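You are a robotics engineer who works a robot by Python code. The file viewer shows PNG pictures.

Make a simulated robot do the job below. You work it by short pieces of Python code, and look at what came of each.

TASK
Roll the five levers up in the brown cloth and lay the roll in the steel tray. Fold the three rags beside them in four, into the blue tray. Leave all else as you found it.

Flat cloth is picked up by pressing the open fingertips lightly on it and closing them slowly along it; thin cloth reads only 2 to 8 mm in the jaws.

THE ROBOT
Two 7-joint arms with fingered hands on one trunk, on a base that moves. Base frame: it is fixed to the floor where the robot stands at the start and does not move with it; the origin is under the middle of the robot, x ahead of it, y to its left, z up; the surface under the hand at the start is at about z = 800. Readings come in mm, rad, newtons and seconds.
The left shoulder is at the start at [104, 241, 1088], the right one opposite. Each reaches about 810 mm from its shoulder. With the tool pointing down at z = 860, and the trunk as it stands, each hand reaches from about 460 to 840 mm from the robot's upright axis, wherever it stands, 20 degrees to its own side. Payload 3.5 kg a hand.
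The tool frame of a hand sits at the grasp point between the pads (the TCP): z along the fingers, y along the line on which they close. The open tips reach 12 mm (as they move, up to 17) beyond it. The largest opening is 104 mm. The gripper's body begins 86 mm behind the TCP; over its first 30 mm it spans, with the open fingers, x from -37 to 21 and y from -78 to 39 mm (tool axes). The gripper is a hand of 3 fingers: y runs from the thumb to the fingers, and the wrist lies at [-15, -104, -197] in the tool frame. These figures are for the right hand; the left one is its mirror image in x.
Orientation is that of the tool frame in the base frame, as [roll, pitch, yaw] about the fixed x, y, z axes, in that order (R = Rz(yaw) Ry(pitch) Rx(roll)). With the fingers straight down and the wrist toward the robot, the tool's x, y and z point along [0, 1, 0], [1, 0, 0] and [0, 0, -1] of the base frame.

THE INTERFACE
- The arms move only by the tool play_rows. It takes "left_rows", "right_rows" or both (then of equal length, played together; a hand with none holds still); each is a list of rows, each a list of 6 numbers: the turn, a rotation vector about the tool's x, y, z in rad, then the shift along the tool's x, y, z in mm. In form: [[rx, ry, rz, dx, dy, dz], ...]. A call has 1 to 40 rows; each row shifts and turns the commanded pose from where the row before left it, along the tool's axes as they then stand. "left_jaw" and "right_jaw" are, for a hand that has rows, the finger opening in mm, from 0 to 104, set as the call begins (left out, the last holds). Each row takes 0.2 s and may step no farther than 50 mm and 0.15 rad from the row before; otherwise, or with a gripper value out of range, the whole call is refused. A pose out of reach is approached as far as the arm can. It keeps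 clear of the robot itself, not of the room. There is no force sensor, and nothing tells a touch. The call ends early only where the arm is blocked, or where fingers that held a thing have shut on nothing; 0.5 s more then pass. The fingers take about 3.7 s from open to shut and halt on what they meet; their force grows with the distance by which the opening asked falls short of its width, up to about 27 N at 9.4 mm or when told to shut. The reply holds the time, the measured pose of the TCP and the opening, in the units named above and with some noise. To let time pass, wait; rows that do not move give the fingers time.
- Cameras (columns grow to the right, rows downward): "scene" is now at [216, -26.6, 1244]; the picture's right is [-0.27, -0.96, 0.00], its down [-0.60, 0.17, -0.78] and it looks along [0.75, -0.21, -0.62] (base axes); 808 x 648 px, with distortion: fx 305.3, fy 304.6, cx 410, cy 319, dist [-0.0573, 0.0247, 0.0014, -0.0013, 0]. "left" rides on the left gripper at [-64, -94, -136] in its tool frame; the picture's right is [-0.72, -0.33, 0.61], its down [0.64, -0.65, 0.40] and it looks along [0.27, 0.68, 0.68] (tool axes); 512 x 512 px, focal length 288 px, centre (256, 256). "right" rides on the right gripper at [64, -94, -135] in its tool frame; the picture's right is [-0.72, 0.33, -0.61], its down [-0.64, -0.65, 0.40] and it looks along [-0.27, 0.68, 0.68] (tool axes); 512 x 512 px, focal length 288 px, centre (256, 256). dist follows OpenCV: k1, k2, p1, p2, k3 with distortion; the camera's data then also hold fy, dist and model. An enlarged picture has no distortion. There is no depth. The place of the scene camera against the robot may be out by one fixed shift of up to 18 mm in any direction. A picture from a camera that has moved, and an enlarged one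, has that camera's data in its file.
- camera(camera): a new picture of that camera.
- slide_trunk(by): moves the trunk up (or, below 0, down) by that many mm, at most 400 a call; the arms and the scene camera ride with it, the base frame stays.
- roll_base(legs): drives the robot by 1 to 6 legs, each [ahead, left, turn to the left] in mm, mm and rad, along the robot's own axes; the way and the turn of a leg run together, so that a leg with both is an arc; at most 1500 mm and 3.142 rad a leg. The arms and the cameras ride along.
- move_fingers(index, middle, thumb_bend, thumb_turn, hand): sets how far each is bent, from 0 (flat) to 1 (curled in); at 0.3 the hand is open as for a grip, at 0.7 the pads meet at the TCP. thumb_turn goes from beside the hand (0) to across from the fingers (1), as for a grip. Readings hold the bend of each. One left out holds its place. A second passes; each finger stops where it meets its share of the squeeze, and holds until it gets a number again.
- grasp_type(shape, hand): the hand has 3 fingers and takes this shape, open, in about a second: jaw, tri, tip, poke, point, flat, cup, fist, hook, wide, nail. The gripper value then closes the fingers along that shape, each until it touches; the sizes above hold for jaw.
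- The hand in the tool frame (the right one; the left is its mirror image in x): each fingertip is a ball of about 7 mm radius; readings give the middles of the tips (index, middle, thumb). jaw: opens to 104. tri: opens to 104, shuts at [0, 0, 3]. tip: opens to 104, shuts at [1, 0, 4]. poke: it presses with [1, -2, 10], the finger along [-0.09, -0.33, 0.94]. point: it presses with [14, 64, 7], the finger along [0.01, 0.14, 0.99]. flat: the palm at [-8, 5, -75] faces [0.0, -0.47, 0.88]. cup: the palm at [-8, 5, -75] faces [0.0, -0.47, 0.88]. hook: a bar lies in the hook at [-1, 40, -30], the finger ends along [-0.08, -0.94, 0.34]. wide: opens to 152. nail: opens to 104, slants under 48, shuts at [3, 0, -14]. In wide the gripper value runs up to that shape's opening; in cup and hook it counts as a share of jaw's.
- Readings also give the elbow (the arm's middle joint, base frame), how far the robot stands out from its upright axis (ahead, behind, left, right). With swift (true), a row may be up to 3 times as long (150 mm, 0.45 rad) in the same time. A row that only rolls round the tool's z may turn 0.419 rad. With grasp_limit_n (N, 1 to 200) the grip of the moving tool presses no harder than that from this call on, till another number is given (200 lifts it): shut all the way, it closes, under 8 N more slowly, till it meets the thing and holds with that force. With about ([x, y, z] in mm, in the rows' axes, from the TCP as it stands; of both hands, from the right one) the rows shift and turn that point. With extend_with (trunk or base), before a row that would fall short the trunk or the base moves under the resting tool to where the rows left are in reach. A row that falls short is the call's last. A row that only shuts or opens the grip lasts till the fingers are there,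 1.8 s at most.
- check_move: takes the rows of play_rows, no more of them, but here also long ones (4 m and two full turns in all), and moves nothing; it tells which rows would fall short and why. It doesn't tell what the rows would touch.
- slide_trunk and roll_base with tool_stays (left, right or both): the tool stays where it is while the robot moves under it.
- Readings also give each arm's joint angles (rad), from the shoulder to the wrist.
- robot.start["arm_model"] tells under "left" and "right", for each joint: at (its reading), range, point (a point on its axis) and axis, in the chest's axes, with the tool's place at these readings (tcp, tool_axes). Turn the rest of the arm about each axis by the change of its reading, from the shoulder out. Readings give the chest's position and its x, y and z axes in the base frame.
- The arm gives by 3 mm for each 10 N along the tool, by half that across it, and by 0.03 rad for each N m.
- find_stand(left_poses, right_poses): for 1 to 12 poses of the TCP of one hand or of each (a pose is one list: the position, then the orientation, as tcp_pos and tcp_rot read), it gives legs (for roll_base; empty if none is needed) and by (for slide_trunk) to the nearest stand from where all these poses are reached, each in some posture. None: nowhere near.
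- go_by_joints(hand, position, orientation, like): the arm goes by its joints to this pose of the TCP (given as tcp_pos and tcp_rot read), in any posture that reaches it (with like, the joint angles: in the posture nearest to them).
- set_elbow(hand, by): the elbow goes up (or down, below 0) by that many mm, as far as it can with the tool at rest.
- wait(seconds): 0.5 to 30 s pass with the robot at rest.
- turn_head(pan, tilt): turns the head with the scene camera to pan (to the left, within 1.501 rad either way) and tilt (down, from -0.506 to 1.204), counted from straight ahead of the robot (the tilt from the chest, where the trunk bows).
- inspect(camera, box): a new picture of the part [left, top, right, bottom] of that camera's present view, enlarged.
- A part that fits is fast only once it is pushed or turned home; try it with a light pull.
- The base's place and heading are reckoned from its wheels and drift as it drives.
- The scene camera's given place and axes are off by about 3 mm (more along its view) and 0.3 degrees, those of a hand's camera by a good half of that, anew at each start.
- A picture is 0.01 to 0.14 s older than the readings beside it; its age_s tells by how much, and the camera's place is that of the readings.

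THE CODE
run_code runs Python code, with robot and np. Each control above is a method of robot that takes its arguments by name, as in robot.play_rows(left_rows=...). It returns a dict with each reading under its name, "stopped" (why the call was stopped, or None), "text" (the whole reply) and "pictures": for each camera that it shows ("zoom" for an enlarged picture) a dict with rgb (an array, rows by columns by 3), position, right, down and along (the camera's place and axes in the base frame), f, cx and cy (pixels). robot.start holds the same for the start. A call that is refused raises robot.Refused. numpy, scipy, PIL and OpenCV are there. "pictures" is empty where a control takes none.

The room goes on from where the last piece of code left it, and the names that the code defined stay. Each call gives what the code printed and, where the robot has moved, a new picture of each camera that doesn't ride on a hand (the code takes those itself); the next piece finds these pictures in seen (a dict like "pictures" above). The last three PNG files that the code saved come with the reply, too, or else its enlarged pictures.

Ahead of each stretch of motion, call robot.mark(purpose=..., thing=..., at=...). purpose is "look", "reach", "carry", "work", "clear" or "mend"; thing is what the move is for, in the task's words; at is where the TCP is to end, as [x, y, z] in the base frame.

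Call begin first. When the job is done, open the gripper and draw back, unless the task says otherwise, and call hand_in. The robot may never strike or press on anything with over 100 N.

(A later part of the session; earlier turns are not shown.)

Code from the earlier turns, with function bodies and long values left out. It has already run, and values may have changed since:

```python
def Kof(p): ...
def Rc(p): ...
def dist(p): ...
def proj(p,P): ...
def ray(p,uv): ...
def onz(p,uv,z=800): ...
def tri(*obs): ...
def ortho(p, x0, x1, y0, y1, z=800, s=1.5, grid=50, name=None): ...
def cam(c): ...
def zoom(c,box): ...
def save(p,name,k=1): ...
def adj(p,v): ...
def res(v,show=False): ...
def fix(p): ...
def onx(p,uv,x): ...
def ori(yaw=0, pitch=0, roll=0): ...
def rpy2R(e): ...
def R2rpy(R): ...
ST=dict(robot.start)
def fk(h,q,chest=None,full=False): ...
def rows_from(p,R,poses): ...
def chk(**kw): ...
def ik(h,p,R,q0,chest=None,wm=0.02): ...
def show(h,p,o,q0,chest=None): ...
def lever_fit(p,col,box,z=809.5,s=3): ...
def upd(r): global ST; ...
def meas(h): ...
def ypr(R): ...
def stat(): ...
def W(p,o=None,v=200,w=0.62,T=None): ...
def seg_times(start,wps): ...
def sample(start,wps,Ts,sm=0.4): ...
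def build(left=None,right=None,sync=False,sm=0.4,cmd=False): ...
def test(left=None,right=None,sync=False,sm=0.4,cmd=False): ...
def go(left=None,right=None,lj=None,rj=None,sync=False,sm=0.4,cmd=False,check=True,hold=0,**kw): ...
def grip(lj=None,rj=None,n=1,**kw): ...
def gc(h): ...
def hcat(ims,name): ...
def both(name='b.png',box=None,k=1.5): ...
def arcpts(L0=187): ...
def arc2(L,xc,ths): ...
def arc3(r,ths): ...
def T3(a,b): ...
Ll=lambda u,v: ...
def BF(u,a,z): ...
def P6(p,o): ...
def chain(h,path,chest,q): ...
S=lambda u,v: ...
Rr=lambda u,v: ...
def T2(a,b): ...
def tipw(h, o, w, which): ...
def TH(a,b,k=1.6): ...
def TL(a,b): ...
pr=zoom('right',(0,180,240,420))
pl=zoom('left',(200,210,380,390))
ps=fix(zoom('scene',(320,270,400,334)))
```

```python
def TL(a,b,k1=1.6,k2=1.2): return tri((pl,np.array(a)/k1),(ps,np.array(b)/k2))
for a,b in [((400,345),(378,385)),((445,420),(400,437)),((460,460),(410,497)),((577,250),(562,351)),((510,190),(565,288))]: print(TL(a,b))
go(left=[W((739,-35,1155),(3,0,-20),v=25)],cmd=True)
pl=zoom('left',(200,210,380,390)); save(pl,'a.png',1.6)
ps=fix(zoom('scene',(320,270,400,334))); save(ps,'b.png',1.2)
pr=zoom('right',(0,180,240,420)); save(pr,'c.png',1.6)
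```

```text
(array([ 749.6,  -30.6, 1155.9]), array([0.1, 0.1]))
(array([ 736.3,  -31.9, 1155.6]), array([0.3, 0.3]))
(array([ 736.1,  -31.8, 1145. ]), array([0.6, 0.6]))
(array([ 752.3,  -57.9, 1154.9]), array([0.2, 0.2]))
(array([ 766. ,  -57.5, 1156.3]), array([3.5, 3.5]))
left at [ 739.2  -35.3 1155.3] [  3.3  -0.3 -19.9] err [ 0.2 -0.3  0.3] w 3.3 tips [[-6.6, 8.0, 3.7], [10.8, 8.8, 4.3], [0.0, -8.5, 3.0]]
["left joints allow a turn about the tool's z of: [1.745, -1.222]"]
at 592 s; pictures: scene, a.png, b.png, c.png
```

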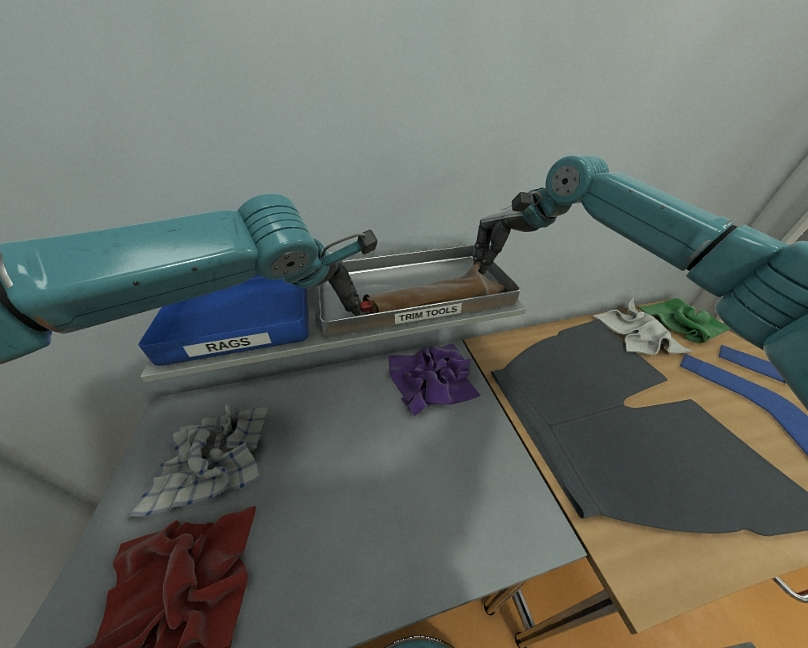

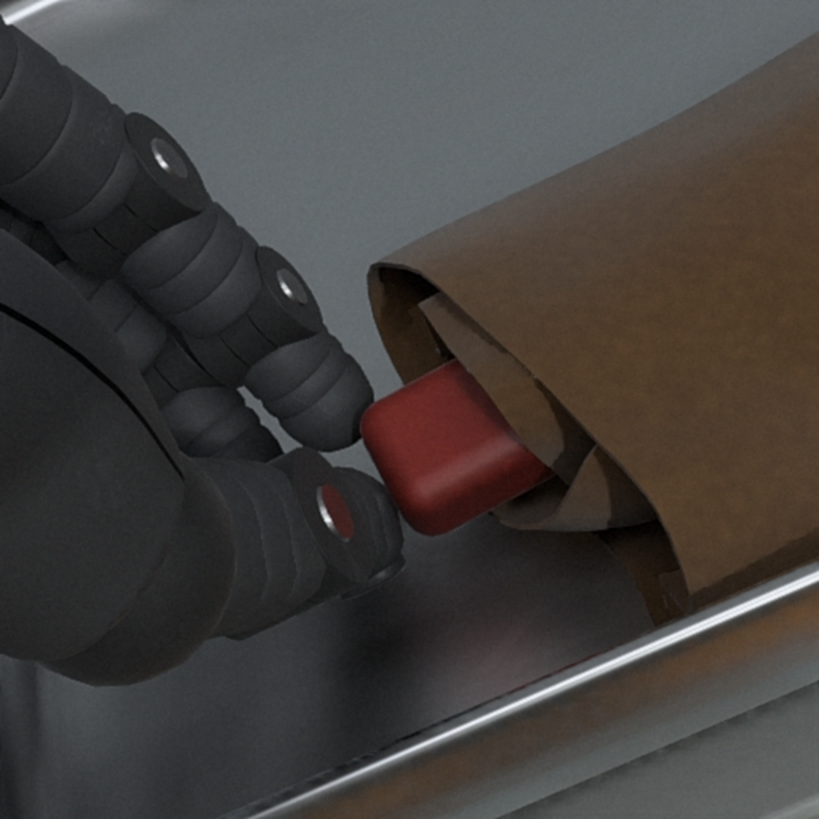

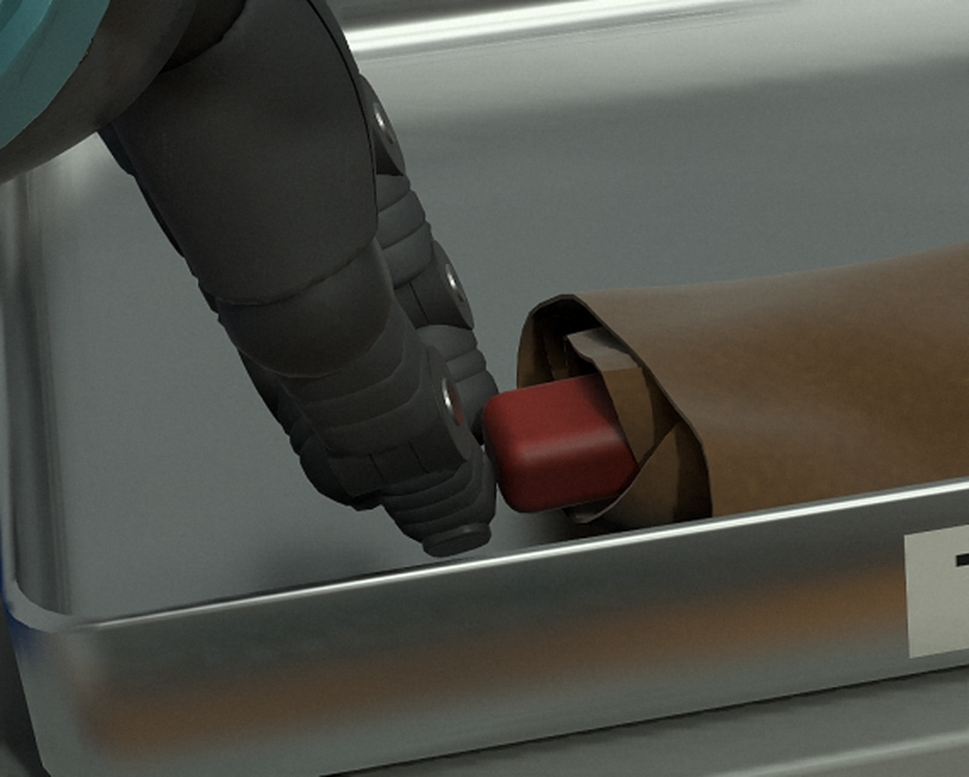

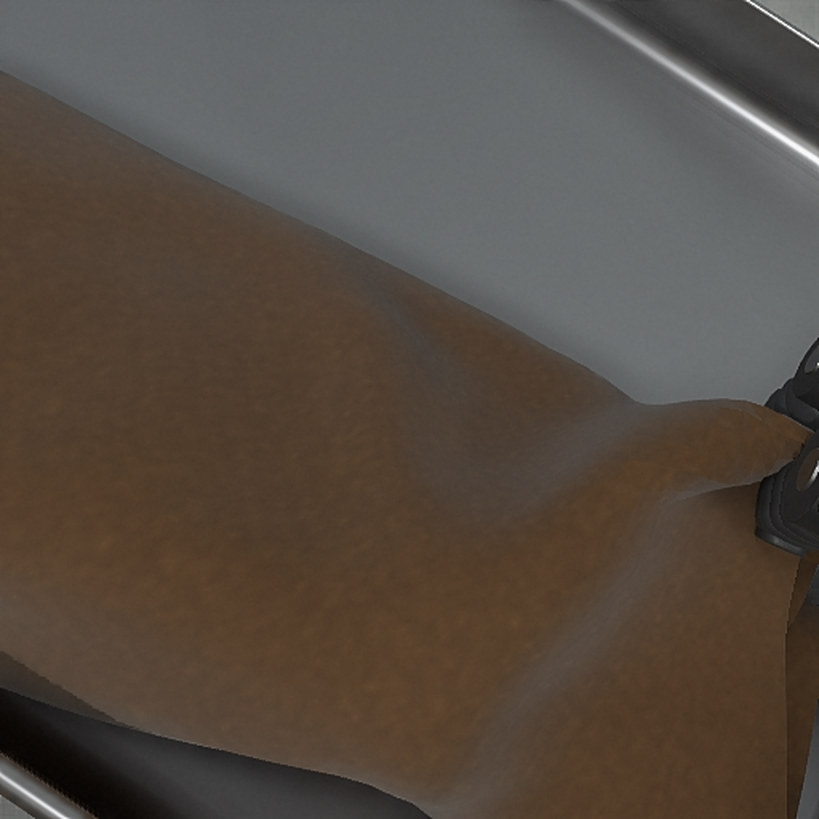

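```python
lo=(-22,5,-35)
tcp=np.array([743,-63,1152])-ori(*lo)@np.array([-6.6,8,3.7]); print(tcp, tcp+ori(*lo)@np.array([10.8,8.8,4.3]), tcp+ori(*lo)@np.array([0,-8.5,3]))
robot.mark(purpose='mend',thing='red lever (pushed home by its butt)',at=[float(v) for v in tcp])
go(left=[W(tcp,lo,T=1.2)],cmd=True)
pl=zoom('left',(200,210,380,390)); save(pl,'a.png',1.6)
ps=fix(zoom('scene',(310,220,510,340))); save(ps,'b.png',1.5)
pr=zoom('right',(0,180,240,420)); save(pr,'c.png',1.6)
```

```text
[ 738.5  -53.1 1150.6] [ 749.8  -50.7 1141.6] [ 730.2  -51.6 1147.4]
left at [ 739.2  -53.3 1151.1] [-21.9   5.2 -35.1] err [ 0.7 -0.2  0.5] w 3.3 tips [[-6.6, 8.0, 3.7], [10.7, 7.9, 3.9], [0.0, -8.5, 3.0]]
["left joints allow a turn about the tool's z of: [1.047, -1.571]"]
at 594 s; pictures: scene, a.png, b.png, c.png
```

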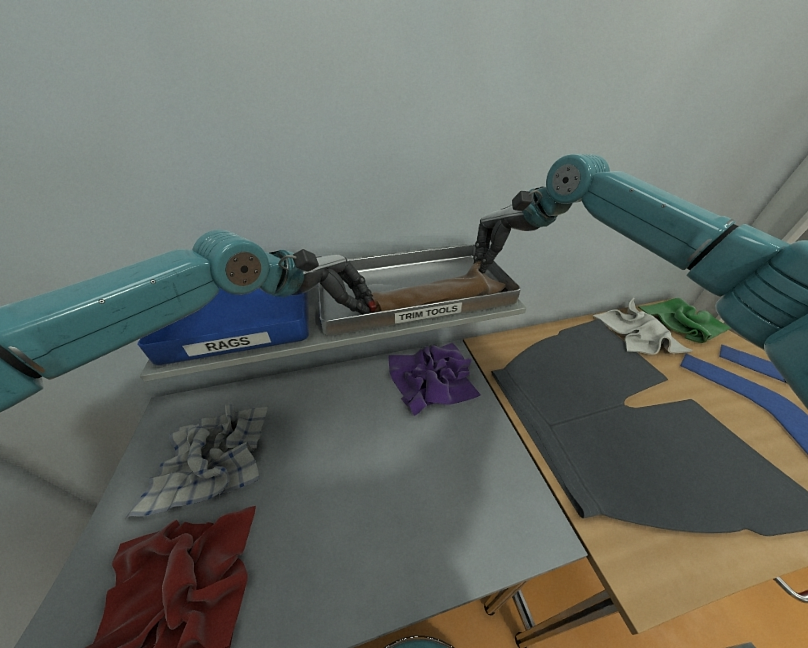

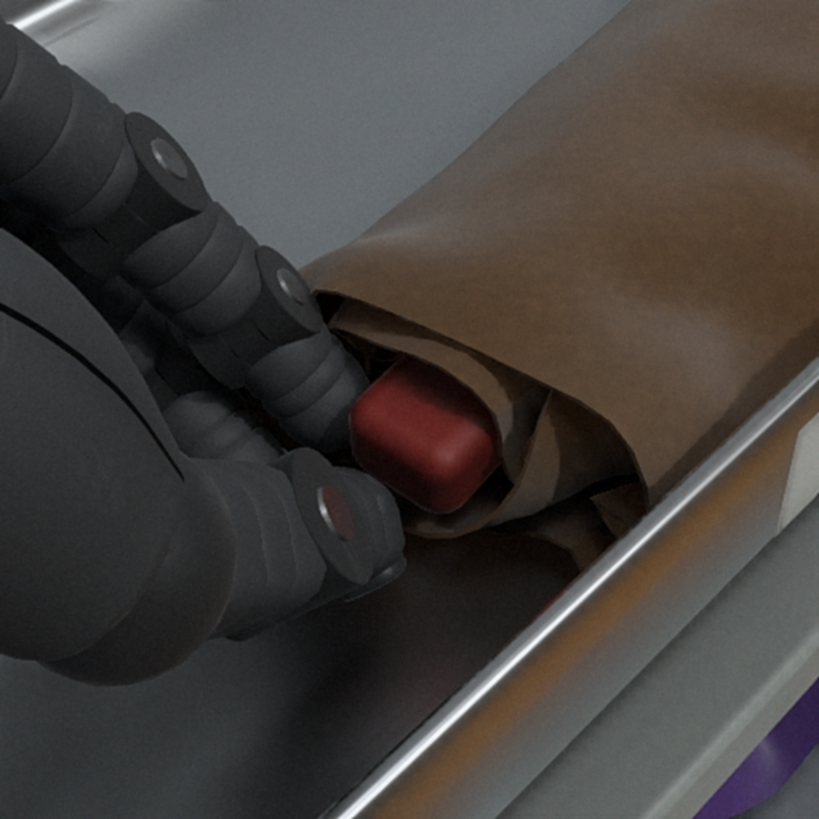

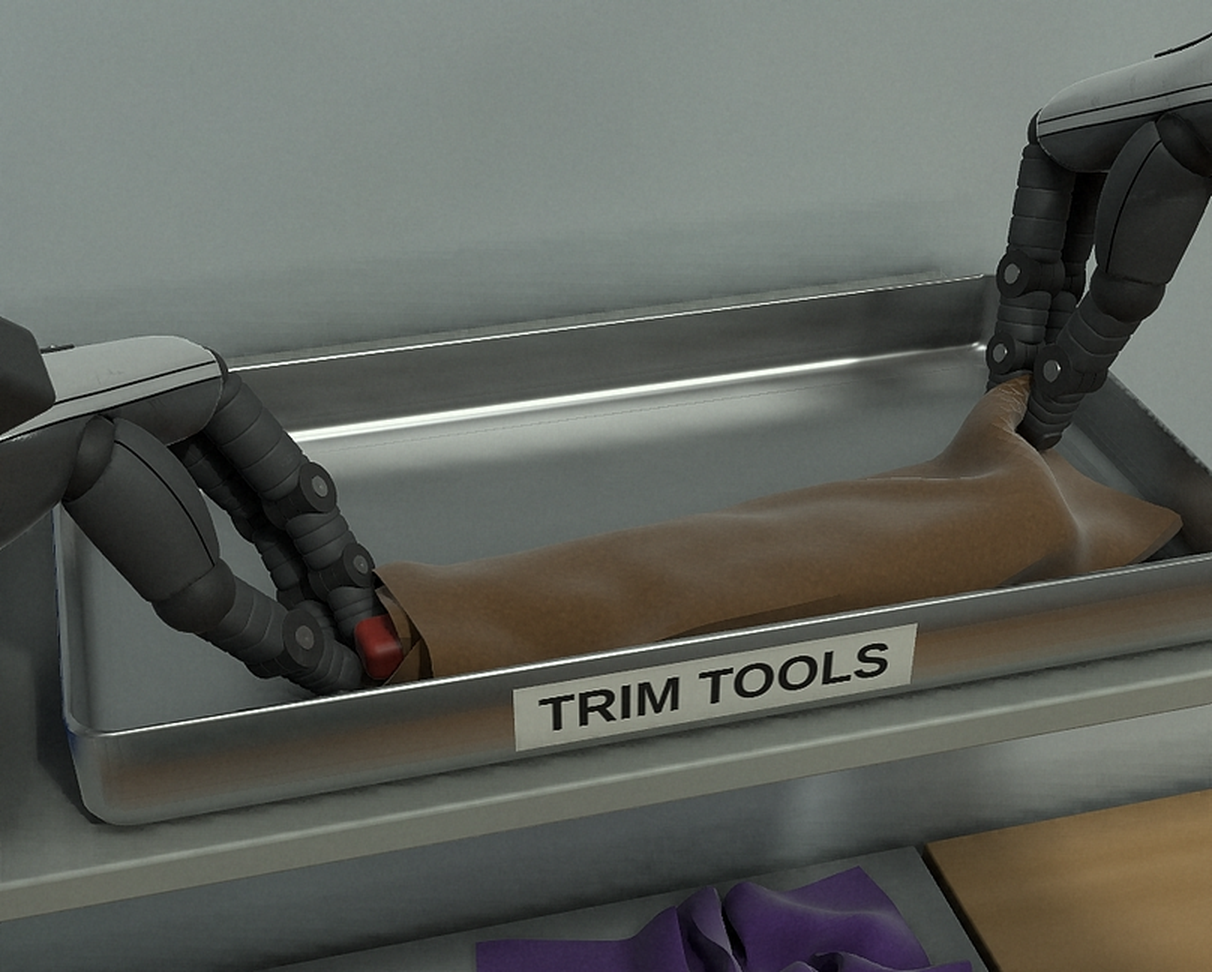

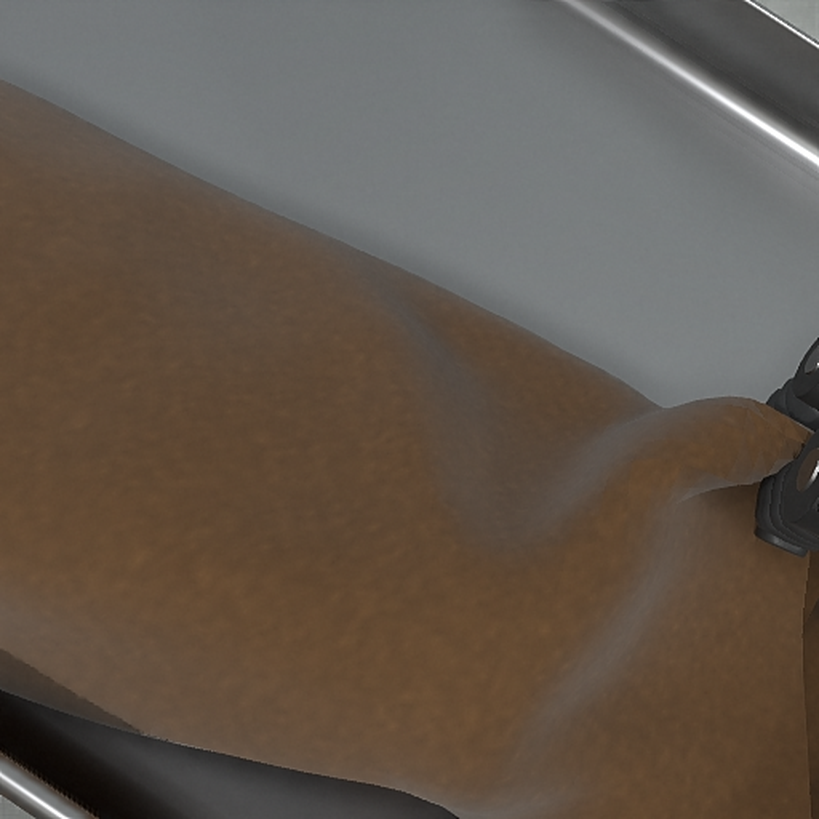

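```python
lo2=(-18,2,-42)
off=ori(*lo2)@np.array([-6.6,8,3.7])
t1=np.array([738,-60.5,1153])-off; t2=np.array([739,-71,1153])-off
print(t2+ori(*lo2)@np.array([10.8,8.8,4.3]), t2+ori(*lo2)@np.array([0,-8.5,3]))
go(left=[W(t1,lo2,T=0.5),W(t2,lo2,T=0.7)],cmd=True,sm=0.2)
pl=zoom('left',(200,210,380,390)); save(pl,'a.png',1.6)
ps=fix(zoom('scene',(310,220,510,340))); save(ps,'b.png',1.5)
```

```text
[ 744.   -59.5 1140.9] [ 725.1  -60.8 1148.5]
left at [ 734.2  -61.4 1152.3] [-17.9   2.1 -41.7] err [0.5 0.1 1.2] w 3.1 tips [[-5.7, 9.3, 4.3], [11.0, 7.0, 2.4], [0.5, -10.6, 2.8]]
["left joints allow a turn about the tool's z of: [1.047, -1.396]"]
at 596 s; pictures: scene, a.png, b.png
```

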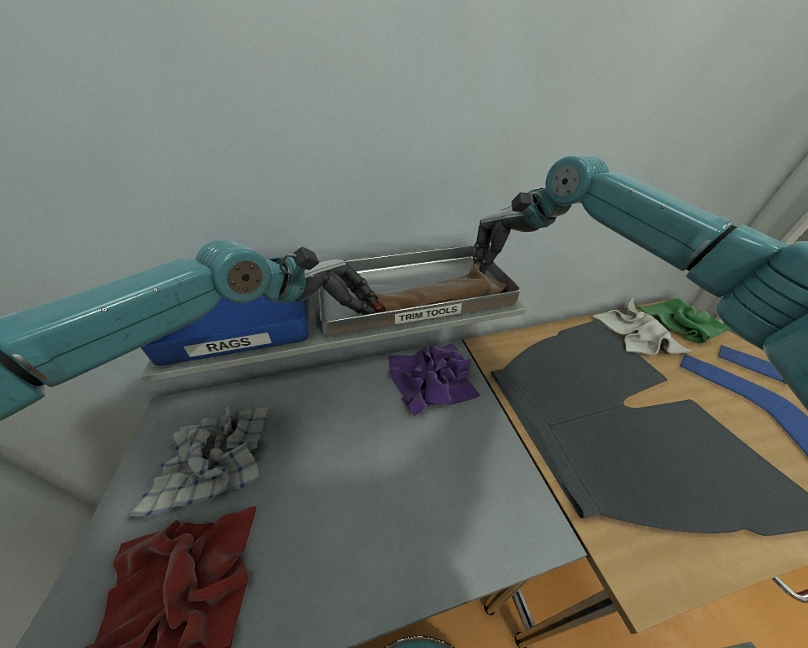

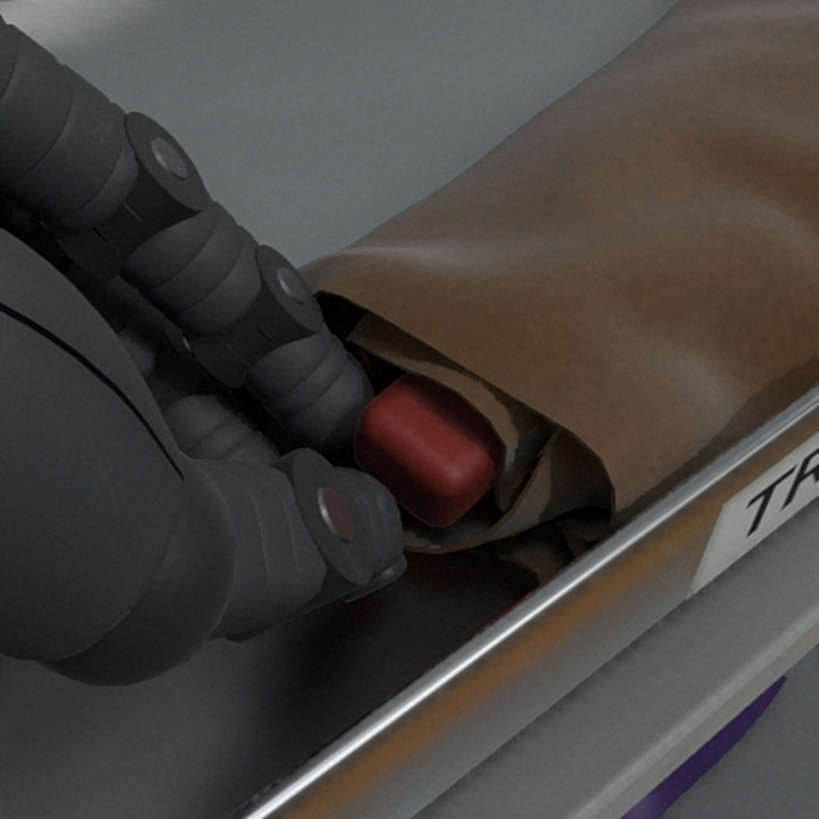

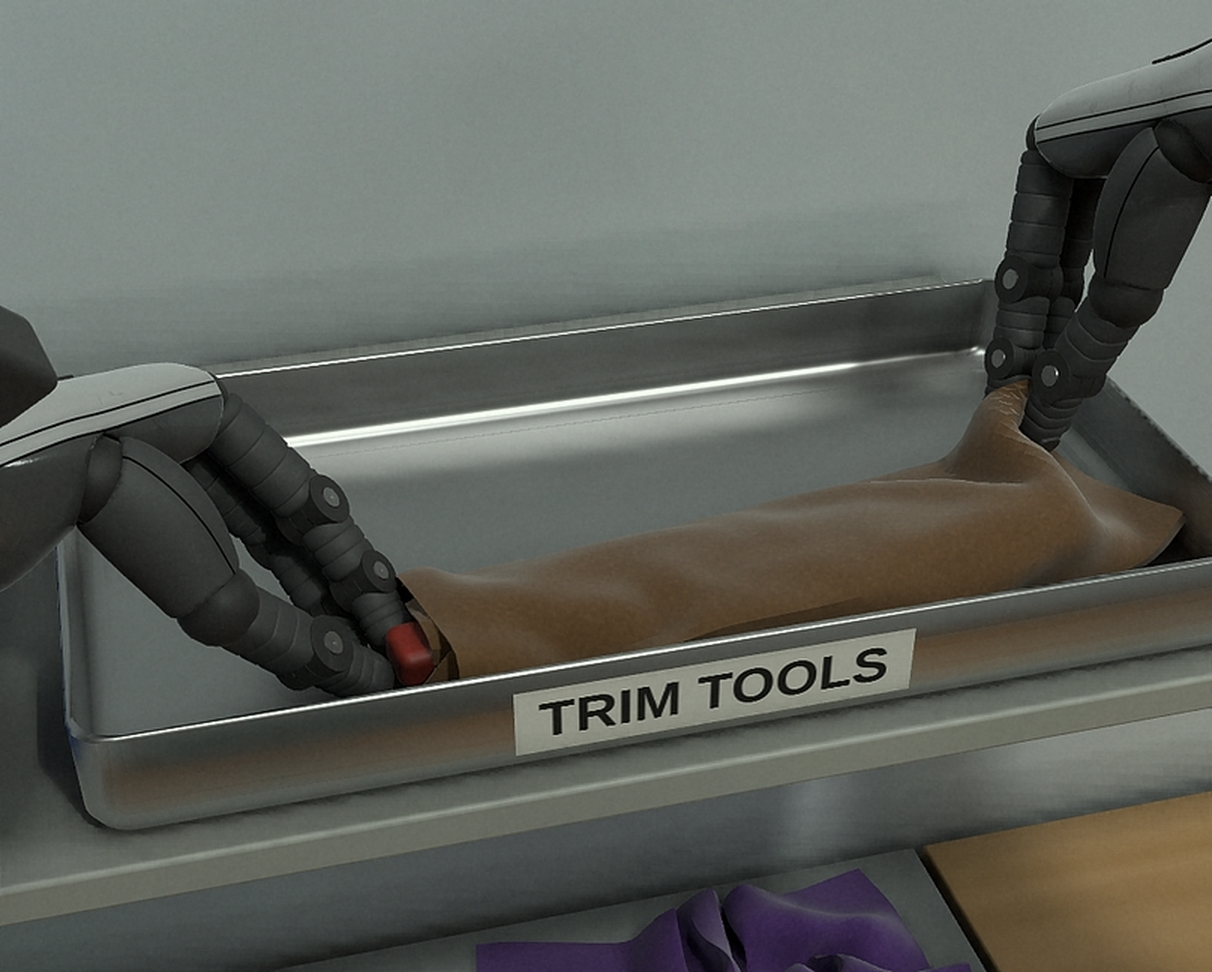

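```python
robot.mark(purpose='clear',thing='the roll',at=[745,-45,1205])
go(left=[W((734,-48,1153),lo2,v=40),W((745,-50,1205),(0,0,-15),v=110)],right=[W((768,-299,1157),(5,0,15),v=45)],cmd=True,lj=30)
go(right=[W((768,-299,1157),(5,0,15),T=0.5),W((770,-290,1215),(3,0,5),v=90)],rj=34,cmd=True)
both('a.png')
ps=fix(zoom('scene',(310,220,530,350))); save(ps,'b.png',1.5)
```

```text
left at [ 746.   -50.2 1205.1] [ -0.   -0.1 -15.2] err [ 1.  -0.2  0.1] w 31.7 tips [[-6.0, 22.6, 3.9], [10.9, 21.8, 2.3], [-0.3, -23.8, 2.9]]
right at [ 768.9 -298.4 1157.2] [ 5.2  0.2 15.1] err [0.9 0.6 0.2] w 0.0 tips [[5.6, 3.6, 4.1], [-13.0, 0.2, 2.7], [-2.4, -7.4, 3.8]]
["left joints allow a turn about the tool's z of: [1.571, -0.873]", "right joints allow a turn about the tool's z of: [1.745, -1.047]"]
right at [ 770.7 -289.9 1215.2] [3.  0.3 5. ] err [0.7 0.1 0.2] w 33.0 tips [[6.3, 25.3, 3.3], [-10.9, 23.5, 4.3], [0.0, -24.3, 3.4]]
["right joints allow a turn about the tool's z of: [1.745, -1.047]"]
at 602 s; pictures: scene, a.png, b.png
```

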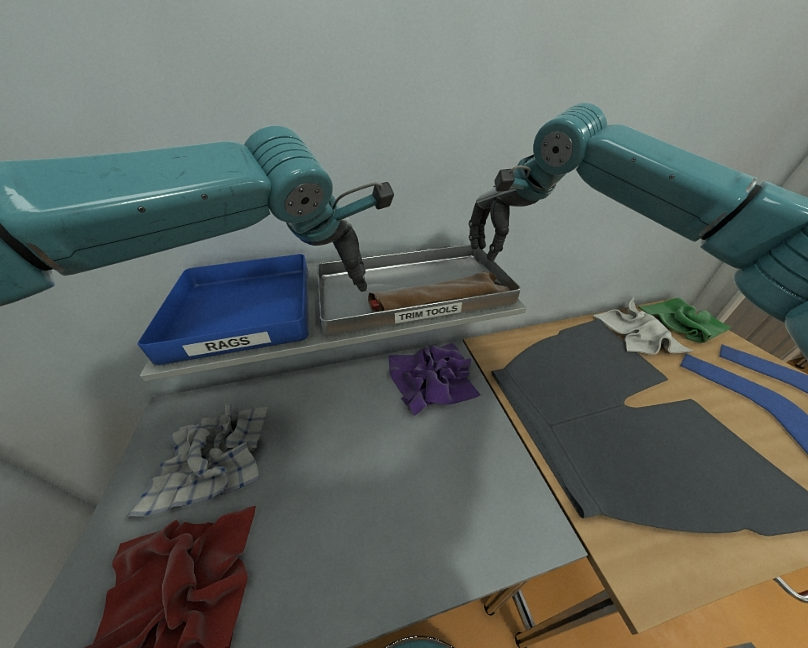

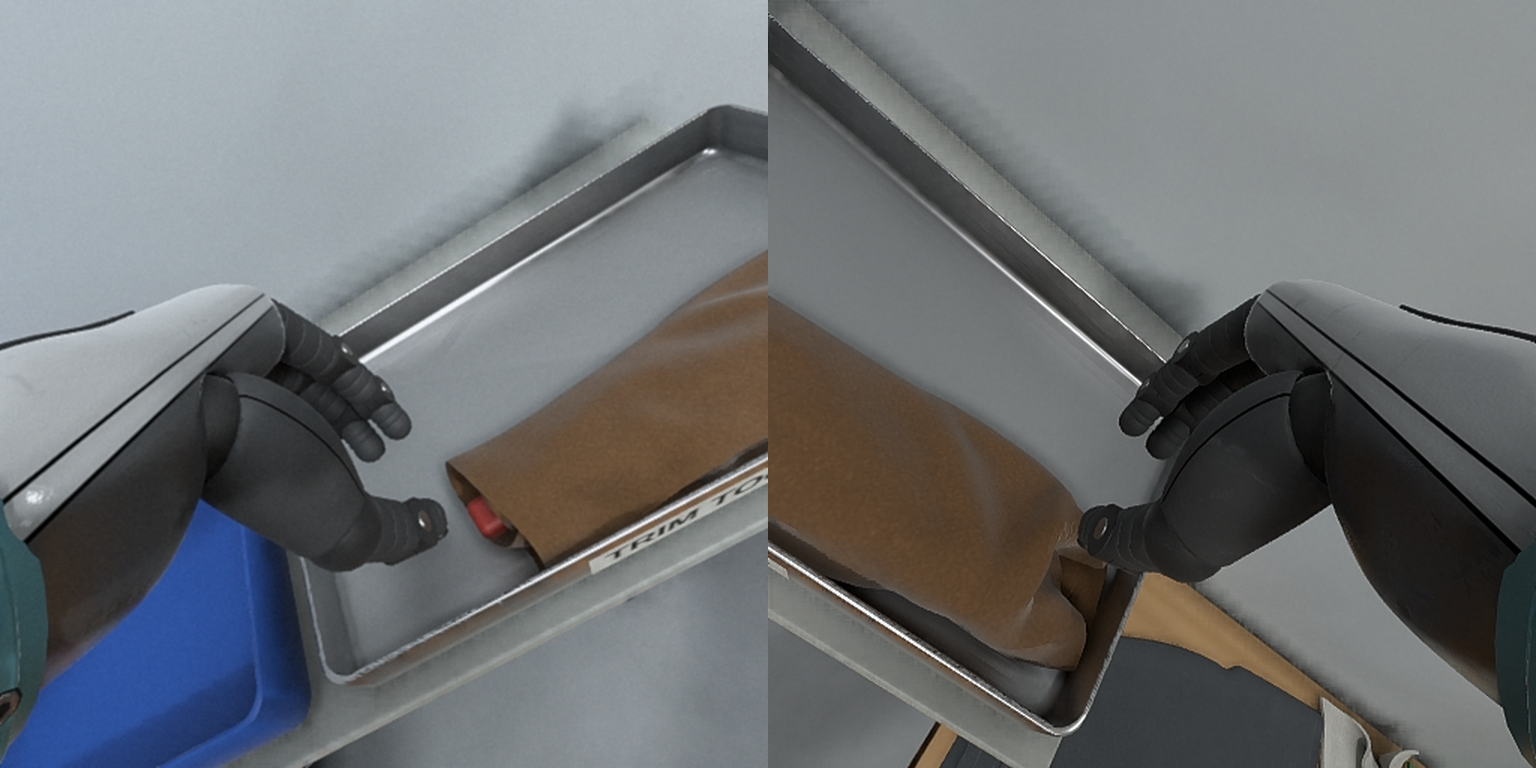

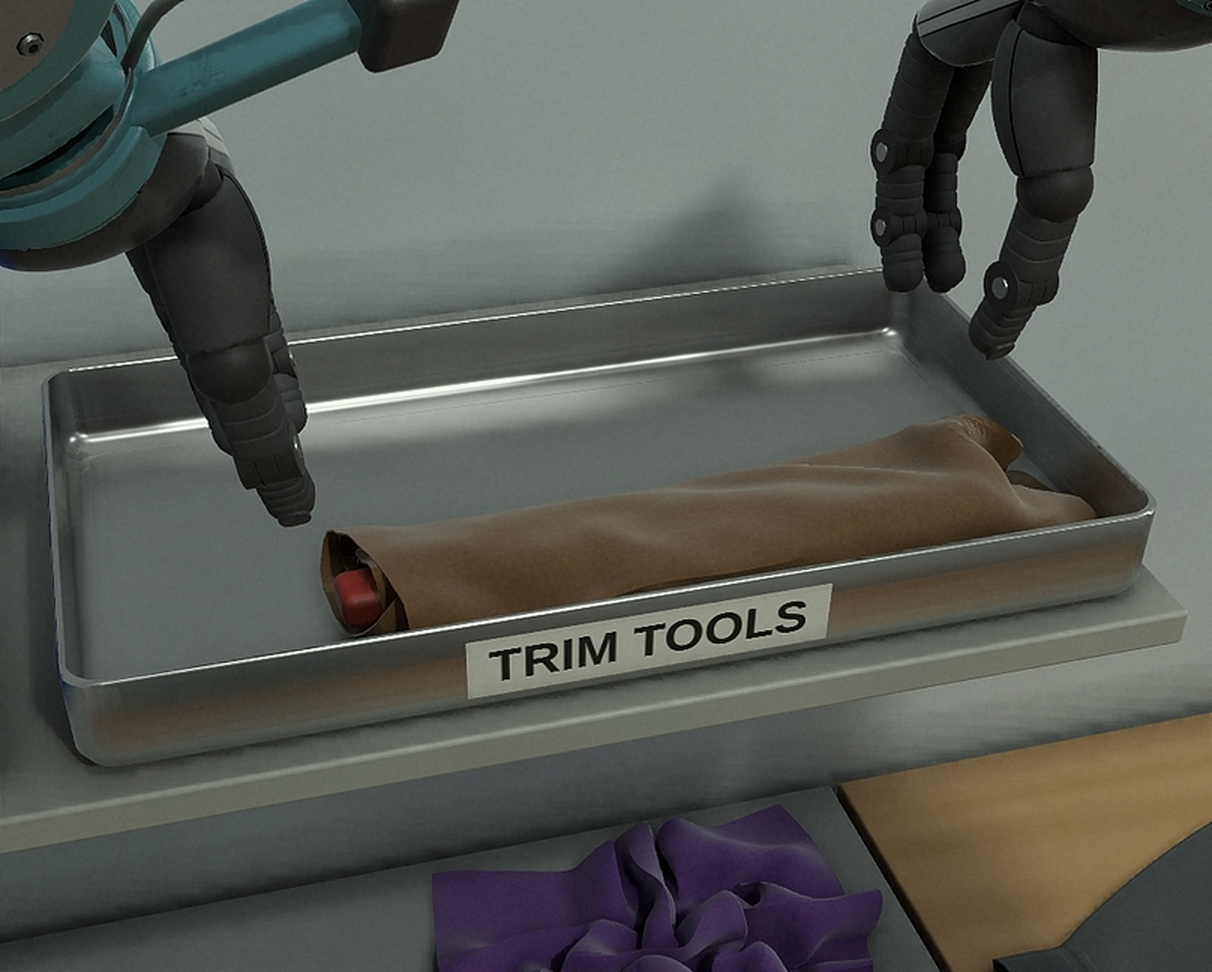

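```python
pp=fix(zoom('scene',(375,330,495,426))); save(pp,'a.png',1.5)
pc=fix(zoom('scene',(120,395,280,523))); save(pc,'b.png',1.5)
pd=fix(zoom('scene',(70,490,268,648))); save(pd,'c.png',1.5)
print({k:v for k,v in ST.items() if 'left' not in k and 'right' not in k and k not in ('pictures','text')})
print(ST.get('text','')[:1500])
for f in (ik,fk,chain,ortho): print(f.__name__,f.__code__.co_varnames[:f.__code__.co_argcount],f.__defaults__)
print([j['range'] for j in robot.start['arm_model']['left']['joints']] if 'joints' in robot.start['arm_model']['left'] else robot.start['arm_model']['left'])
```

```text
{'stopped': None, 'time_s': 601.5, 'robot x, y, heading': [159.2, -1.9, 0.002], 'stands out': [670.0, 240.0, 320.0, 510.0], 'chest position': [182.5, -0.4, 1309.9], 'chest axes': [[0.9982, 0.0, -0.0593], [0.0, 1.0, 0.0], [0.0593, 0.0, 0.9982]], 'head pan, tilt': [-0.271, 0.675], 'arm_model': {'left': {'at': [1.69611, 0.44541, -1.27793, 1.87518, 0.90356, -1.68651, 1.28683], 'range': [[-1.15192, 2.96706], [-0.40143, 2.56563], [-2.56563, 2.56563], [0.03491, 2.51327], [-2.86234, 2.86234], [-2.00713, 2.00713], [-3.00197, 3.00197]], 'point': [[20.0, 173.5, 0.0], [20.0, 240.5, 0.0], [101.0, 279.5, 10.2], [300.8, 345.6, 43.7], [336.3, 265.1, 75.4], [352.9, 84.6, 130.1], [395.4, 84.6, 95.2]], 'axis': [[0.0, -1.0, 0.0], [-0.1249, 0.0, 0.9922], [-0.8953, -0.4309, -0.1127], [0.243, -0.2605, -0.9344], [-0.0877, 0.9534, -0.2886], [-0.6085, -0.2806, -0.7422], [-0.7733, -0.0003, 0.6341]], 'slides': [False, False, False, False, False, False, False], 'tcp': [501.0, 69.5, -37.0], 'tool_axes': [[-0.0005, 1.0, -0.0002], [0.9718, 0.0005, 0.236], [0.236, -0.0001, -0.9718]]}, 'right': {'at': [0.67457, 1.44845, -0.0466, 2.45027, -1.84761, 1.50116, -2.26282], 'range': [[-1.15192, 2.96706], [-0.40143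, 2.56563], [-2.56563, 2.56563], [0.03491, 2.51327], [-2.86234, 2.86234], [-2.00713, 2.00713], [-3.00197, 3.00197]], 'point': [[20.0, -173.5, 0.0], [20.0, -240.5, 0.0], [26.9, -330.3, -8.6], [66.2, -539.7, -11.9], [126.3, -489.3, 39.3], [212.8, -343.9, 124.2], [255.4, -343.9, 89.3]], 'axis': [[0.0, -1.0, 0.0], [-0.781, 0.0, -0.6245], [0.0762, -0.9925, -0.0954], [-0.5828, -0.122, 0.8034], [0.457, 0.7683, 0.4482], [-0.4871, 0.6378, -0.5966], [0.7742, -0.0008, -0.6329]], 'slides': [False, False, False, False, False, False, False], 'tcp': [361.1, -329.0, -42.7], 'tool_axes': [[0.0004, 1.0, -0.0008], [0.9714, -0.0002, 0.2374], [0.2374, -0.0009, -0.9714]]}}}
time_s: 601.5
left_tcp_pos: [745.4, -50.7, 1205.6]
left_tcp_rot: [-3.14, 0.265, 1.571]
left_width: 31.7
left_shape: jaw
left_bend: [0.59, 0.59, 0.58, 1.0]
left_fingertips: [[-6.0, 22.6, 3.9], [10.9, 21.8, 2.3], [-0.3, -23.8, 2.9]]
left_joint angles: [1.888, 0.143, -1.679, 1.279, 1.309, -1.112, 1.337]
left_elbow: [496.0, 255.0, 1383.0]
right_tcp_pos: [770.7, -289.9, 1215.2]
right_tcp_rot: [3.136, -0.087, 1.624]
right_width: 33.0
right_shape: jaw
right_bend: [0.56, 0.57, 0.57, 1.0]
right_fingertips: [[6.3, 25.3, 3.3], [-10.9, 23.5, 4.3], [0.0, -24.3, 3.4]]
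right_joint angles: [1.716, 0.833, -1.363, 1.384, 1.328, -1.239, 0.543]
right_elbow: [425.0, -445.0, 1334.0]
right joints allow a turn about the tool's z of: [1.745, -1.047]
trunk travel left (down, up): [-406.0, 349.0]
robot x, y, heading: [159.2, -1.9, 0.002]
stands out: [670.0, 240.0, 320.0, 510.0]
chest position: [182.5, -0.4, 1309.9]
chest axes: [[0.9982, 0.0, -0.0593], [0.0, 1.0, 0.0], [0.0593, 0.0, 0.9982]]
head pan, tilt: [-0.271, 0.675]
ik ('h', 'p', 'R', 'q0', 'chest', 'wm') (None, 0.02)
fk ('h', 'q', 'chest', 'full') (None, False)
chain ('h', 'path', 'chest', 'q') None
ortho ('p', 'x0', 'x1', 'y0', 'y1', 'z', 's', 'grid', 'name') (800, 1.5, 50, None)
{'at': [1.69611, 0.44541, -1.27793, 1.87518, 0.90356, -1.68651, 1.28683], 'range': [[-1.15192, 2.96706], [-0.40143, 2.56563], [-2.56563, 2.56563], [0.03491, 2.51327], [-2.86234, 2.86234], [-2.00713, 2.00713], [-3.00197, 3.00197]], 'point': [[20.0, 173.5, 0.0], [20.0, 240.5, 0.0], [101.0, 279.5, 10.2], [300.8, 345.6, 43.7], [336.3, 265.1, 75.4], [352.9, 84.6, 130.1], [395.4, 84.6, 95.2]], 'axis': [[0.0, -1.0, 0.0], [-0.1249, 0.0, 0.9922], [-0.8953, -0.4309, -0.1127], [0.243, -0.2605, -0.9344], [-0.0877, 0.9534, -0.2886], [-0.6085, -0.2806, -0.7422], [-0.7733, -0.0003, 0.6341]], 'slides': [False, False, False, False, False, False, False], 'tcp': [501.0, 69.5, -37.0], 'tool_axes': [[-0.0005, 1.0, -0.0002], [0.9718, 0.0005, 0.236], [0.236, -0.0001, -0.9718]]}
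at 602 s; pictures: a.png, b.png, c.png
```

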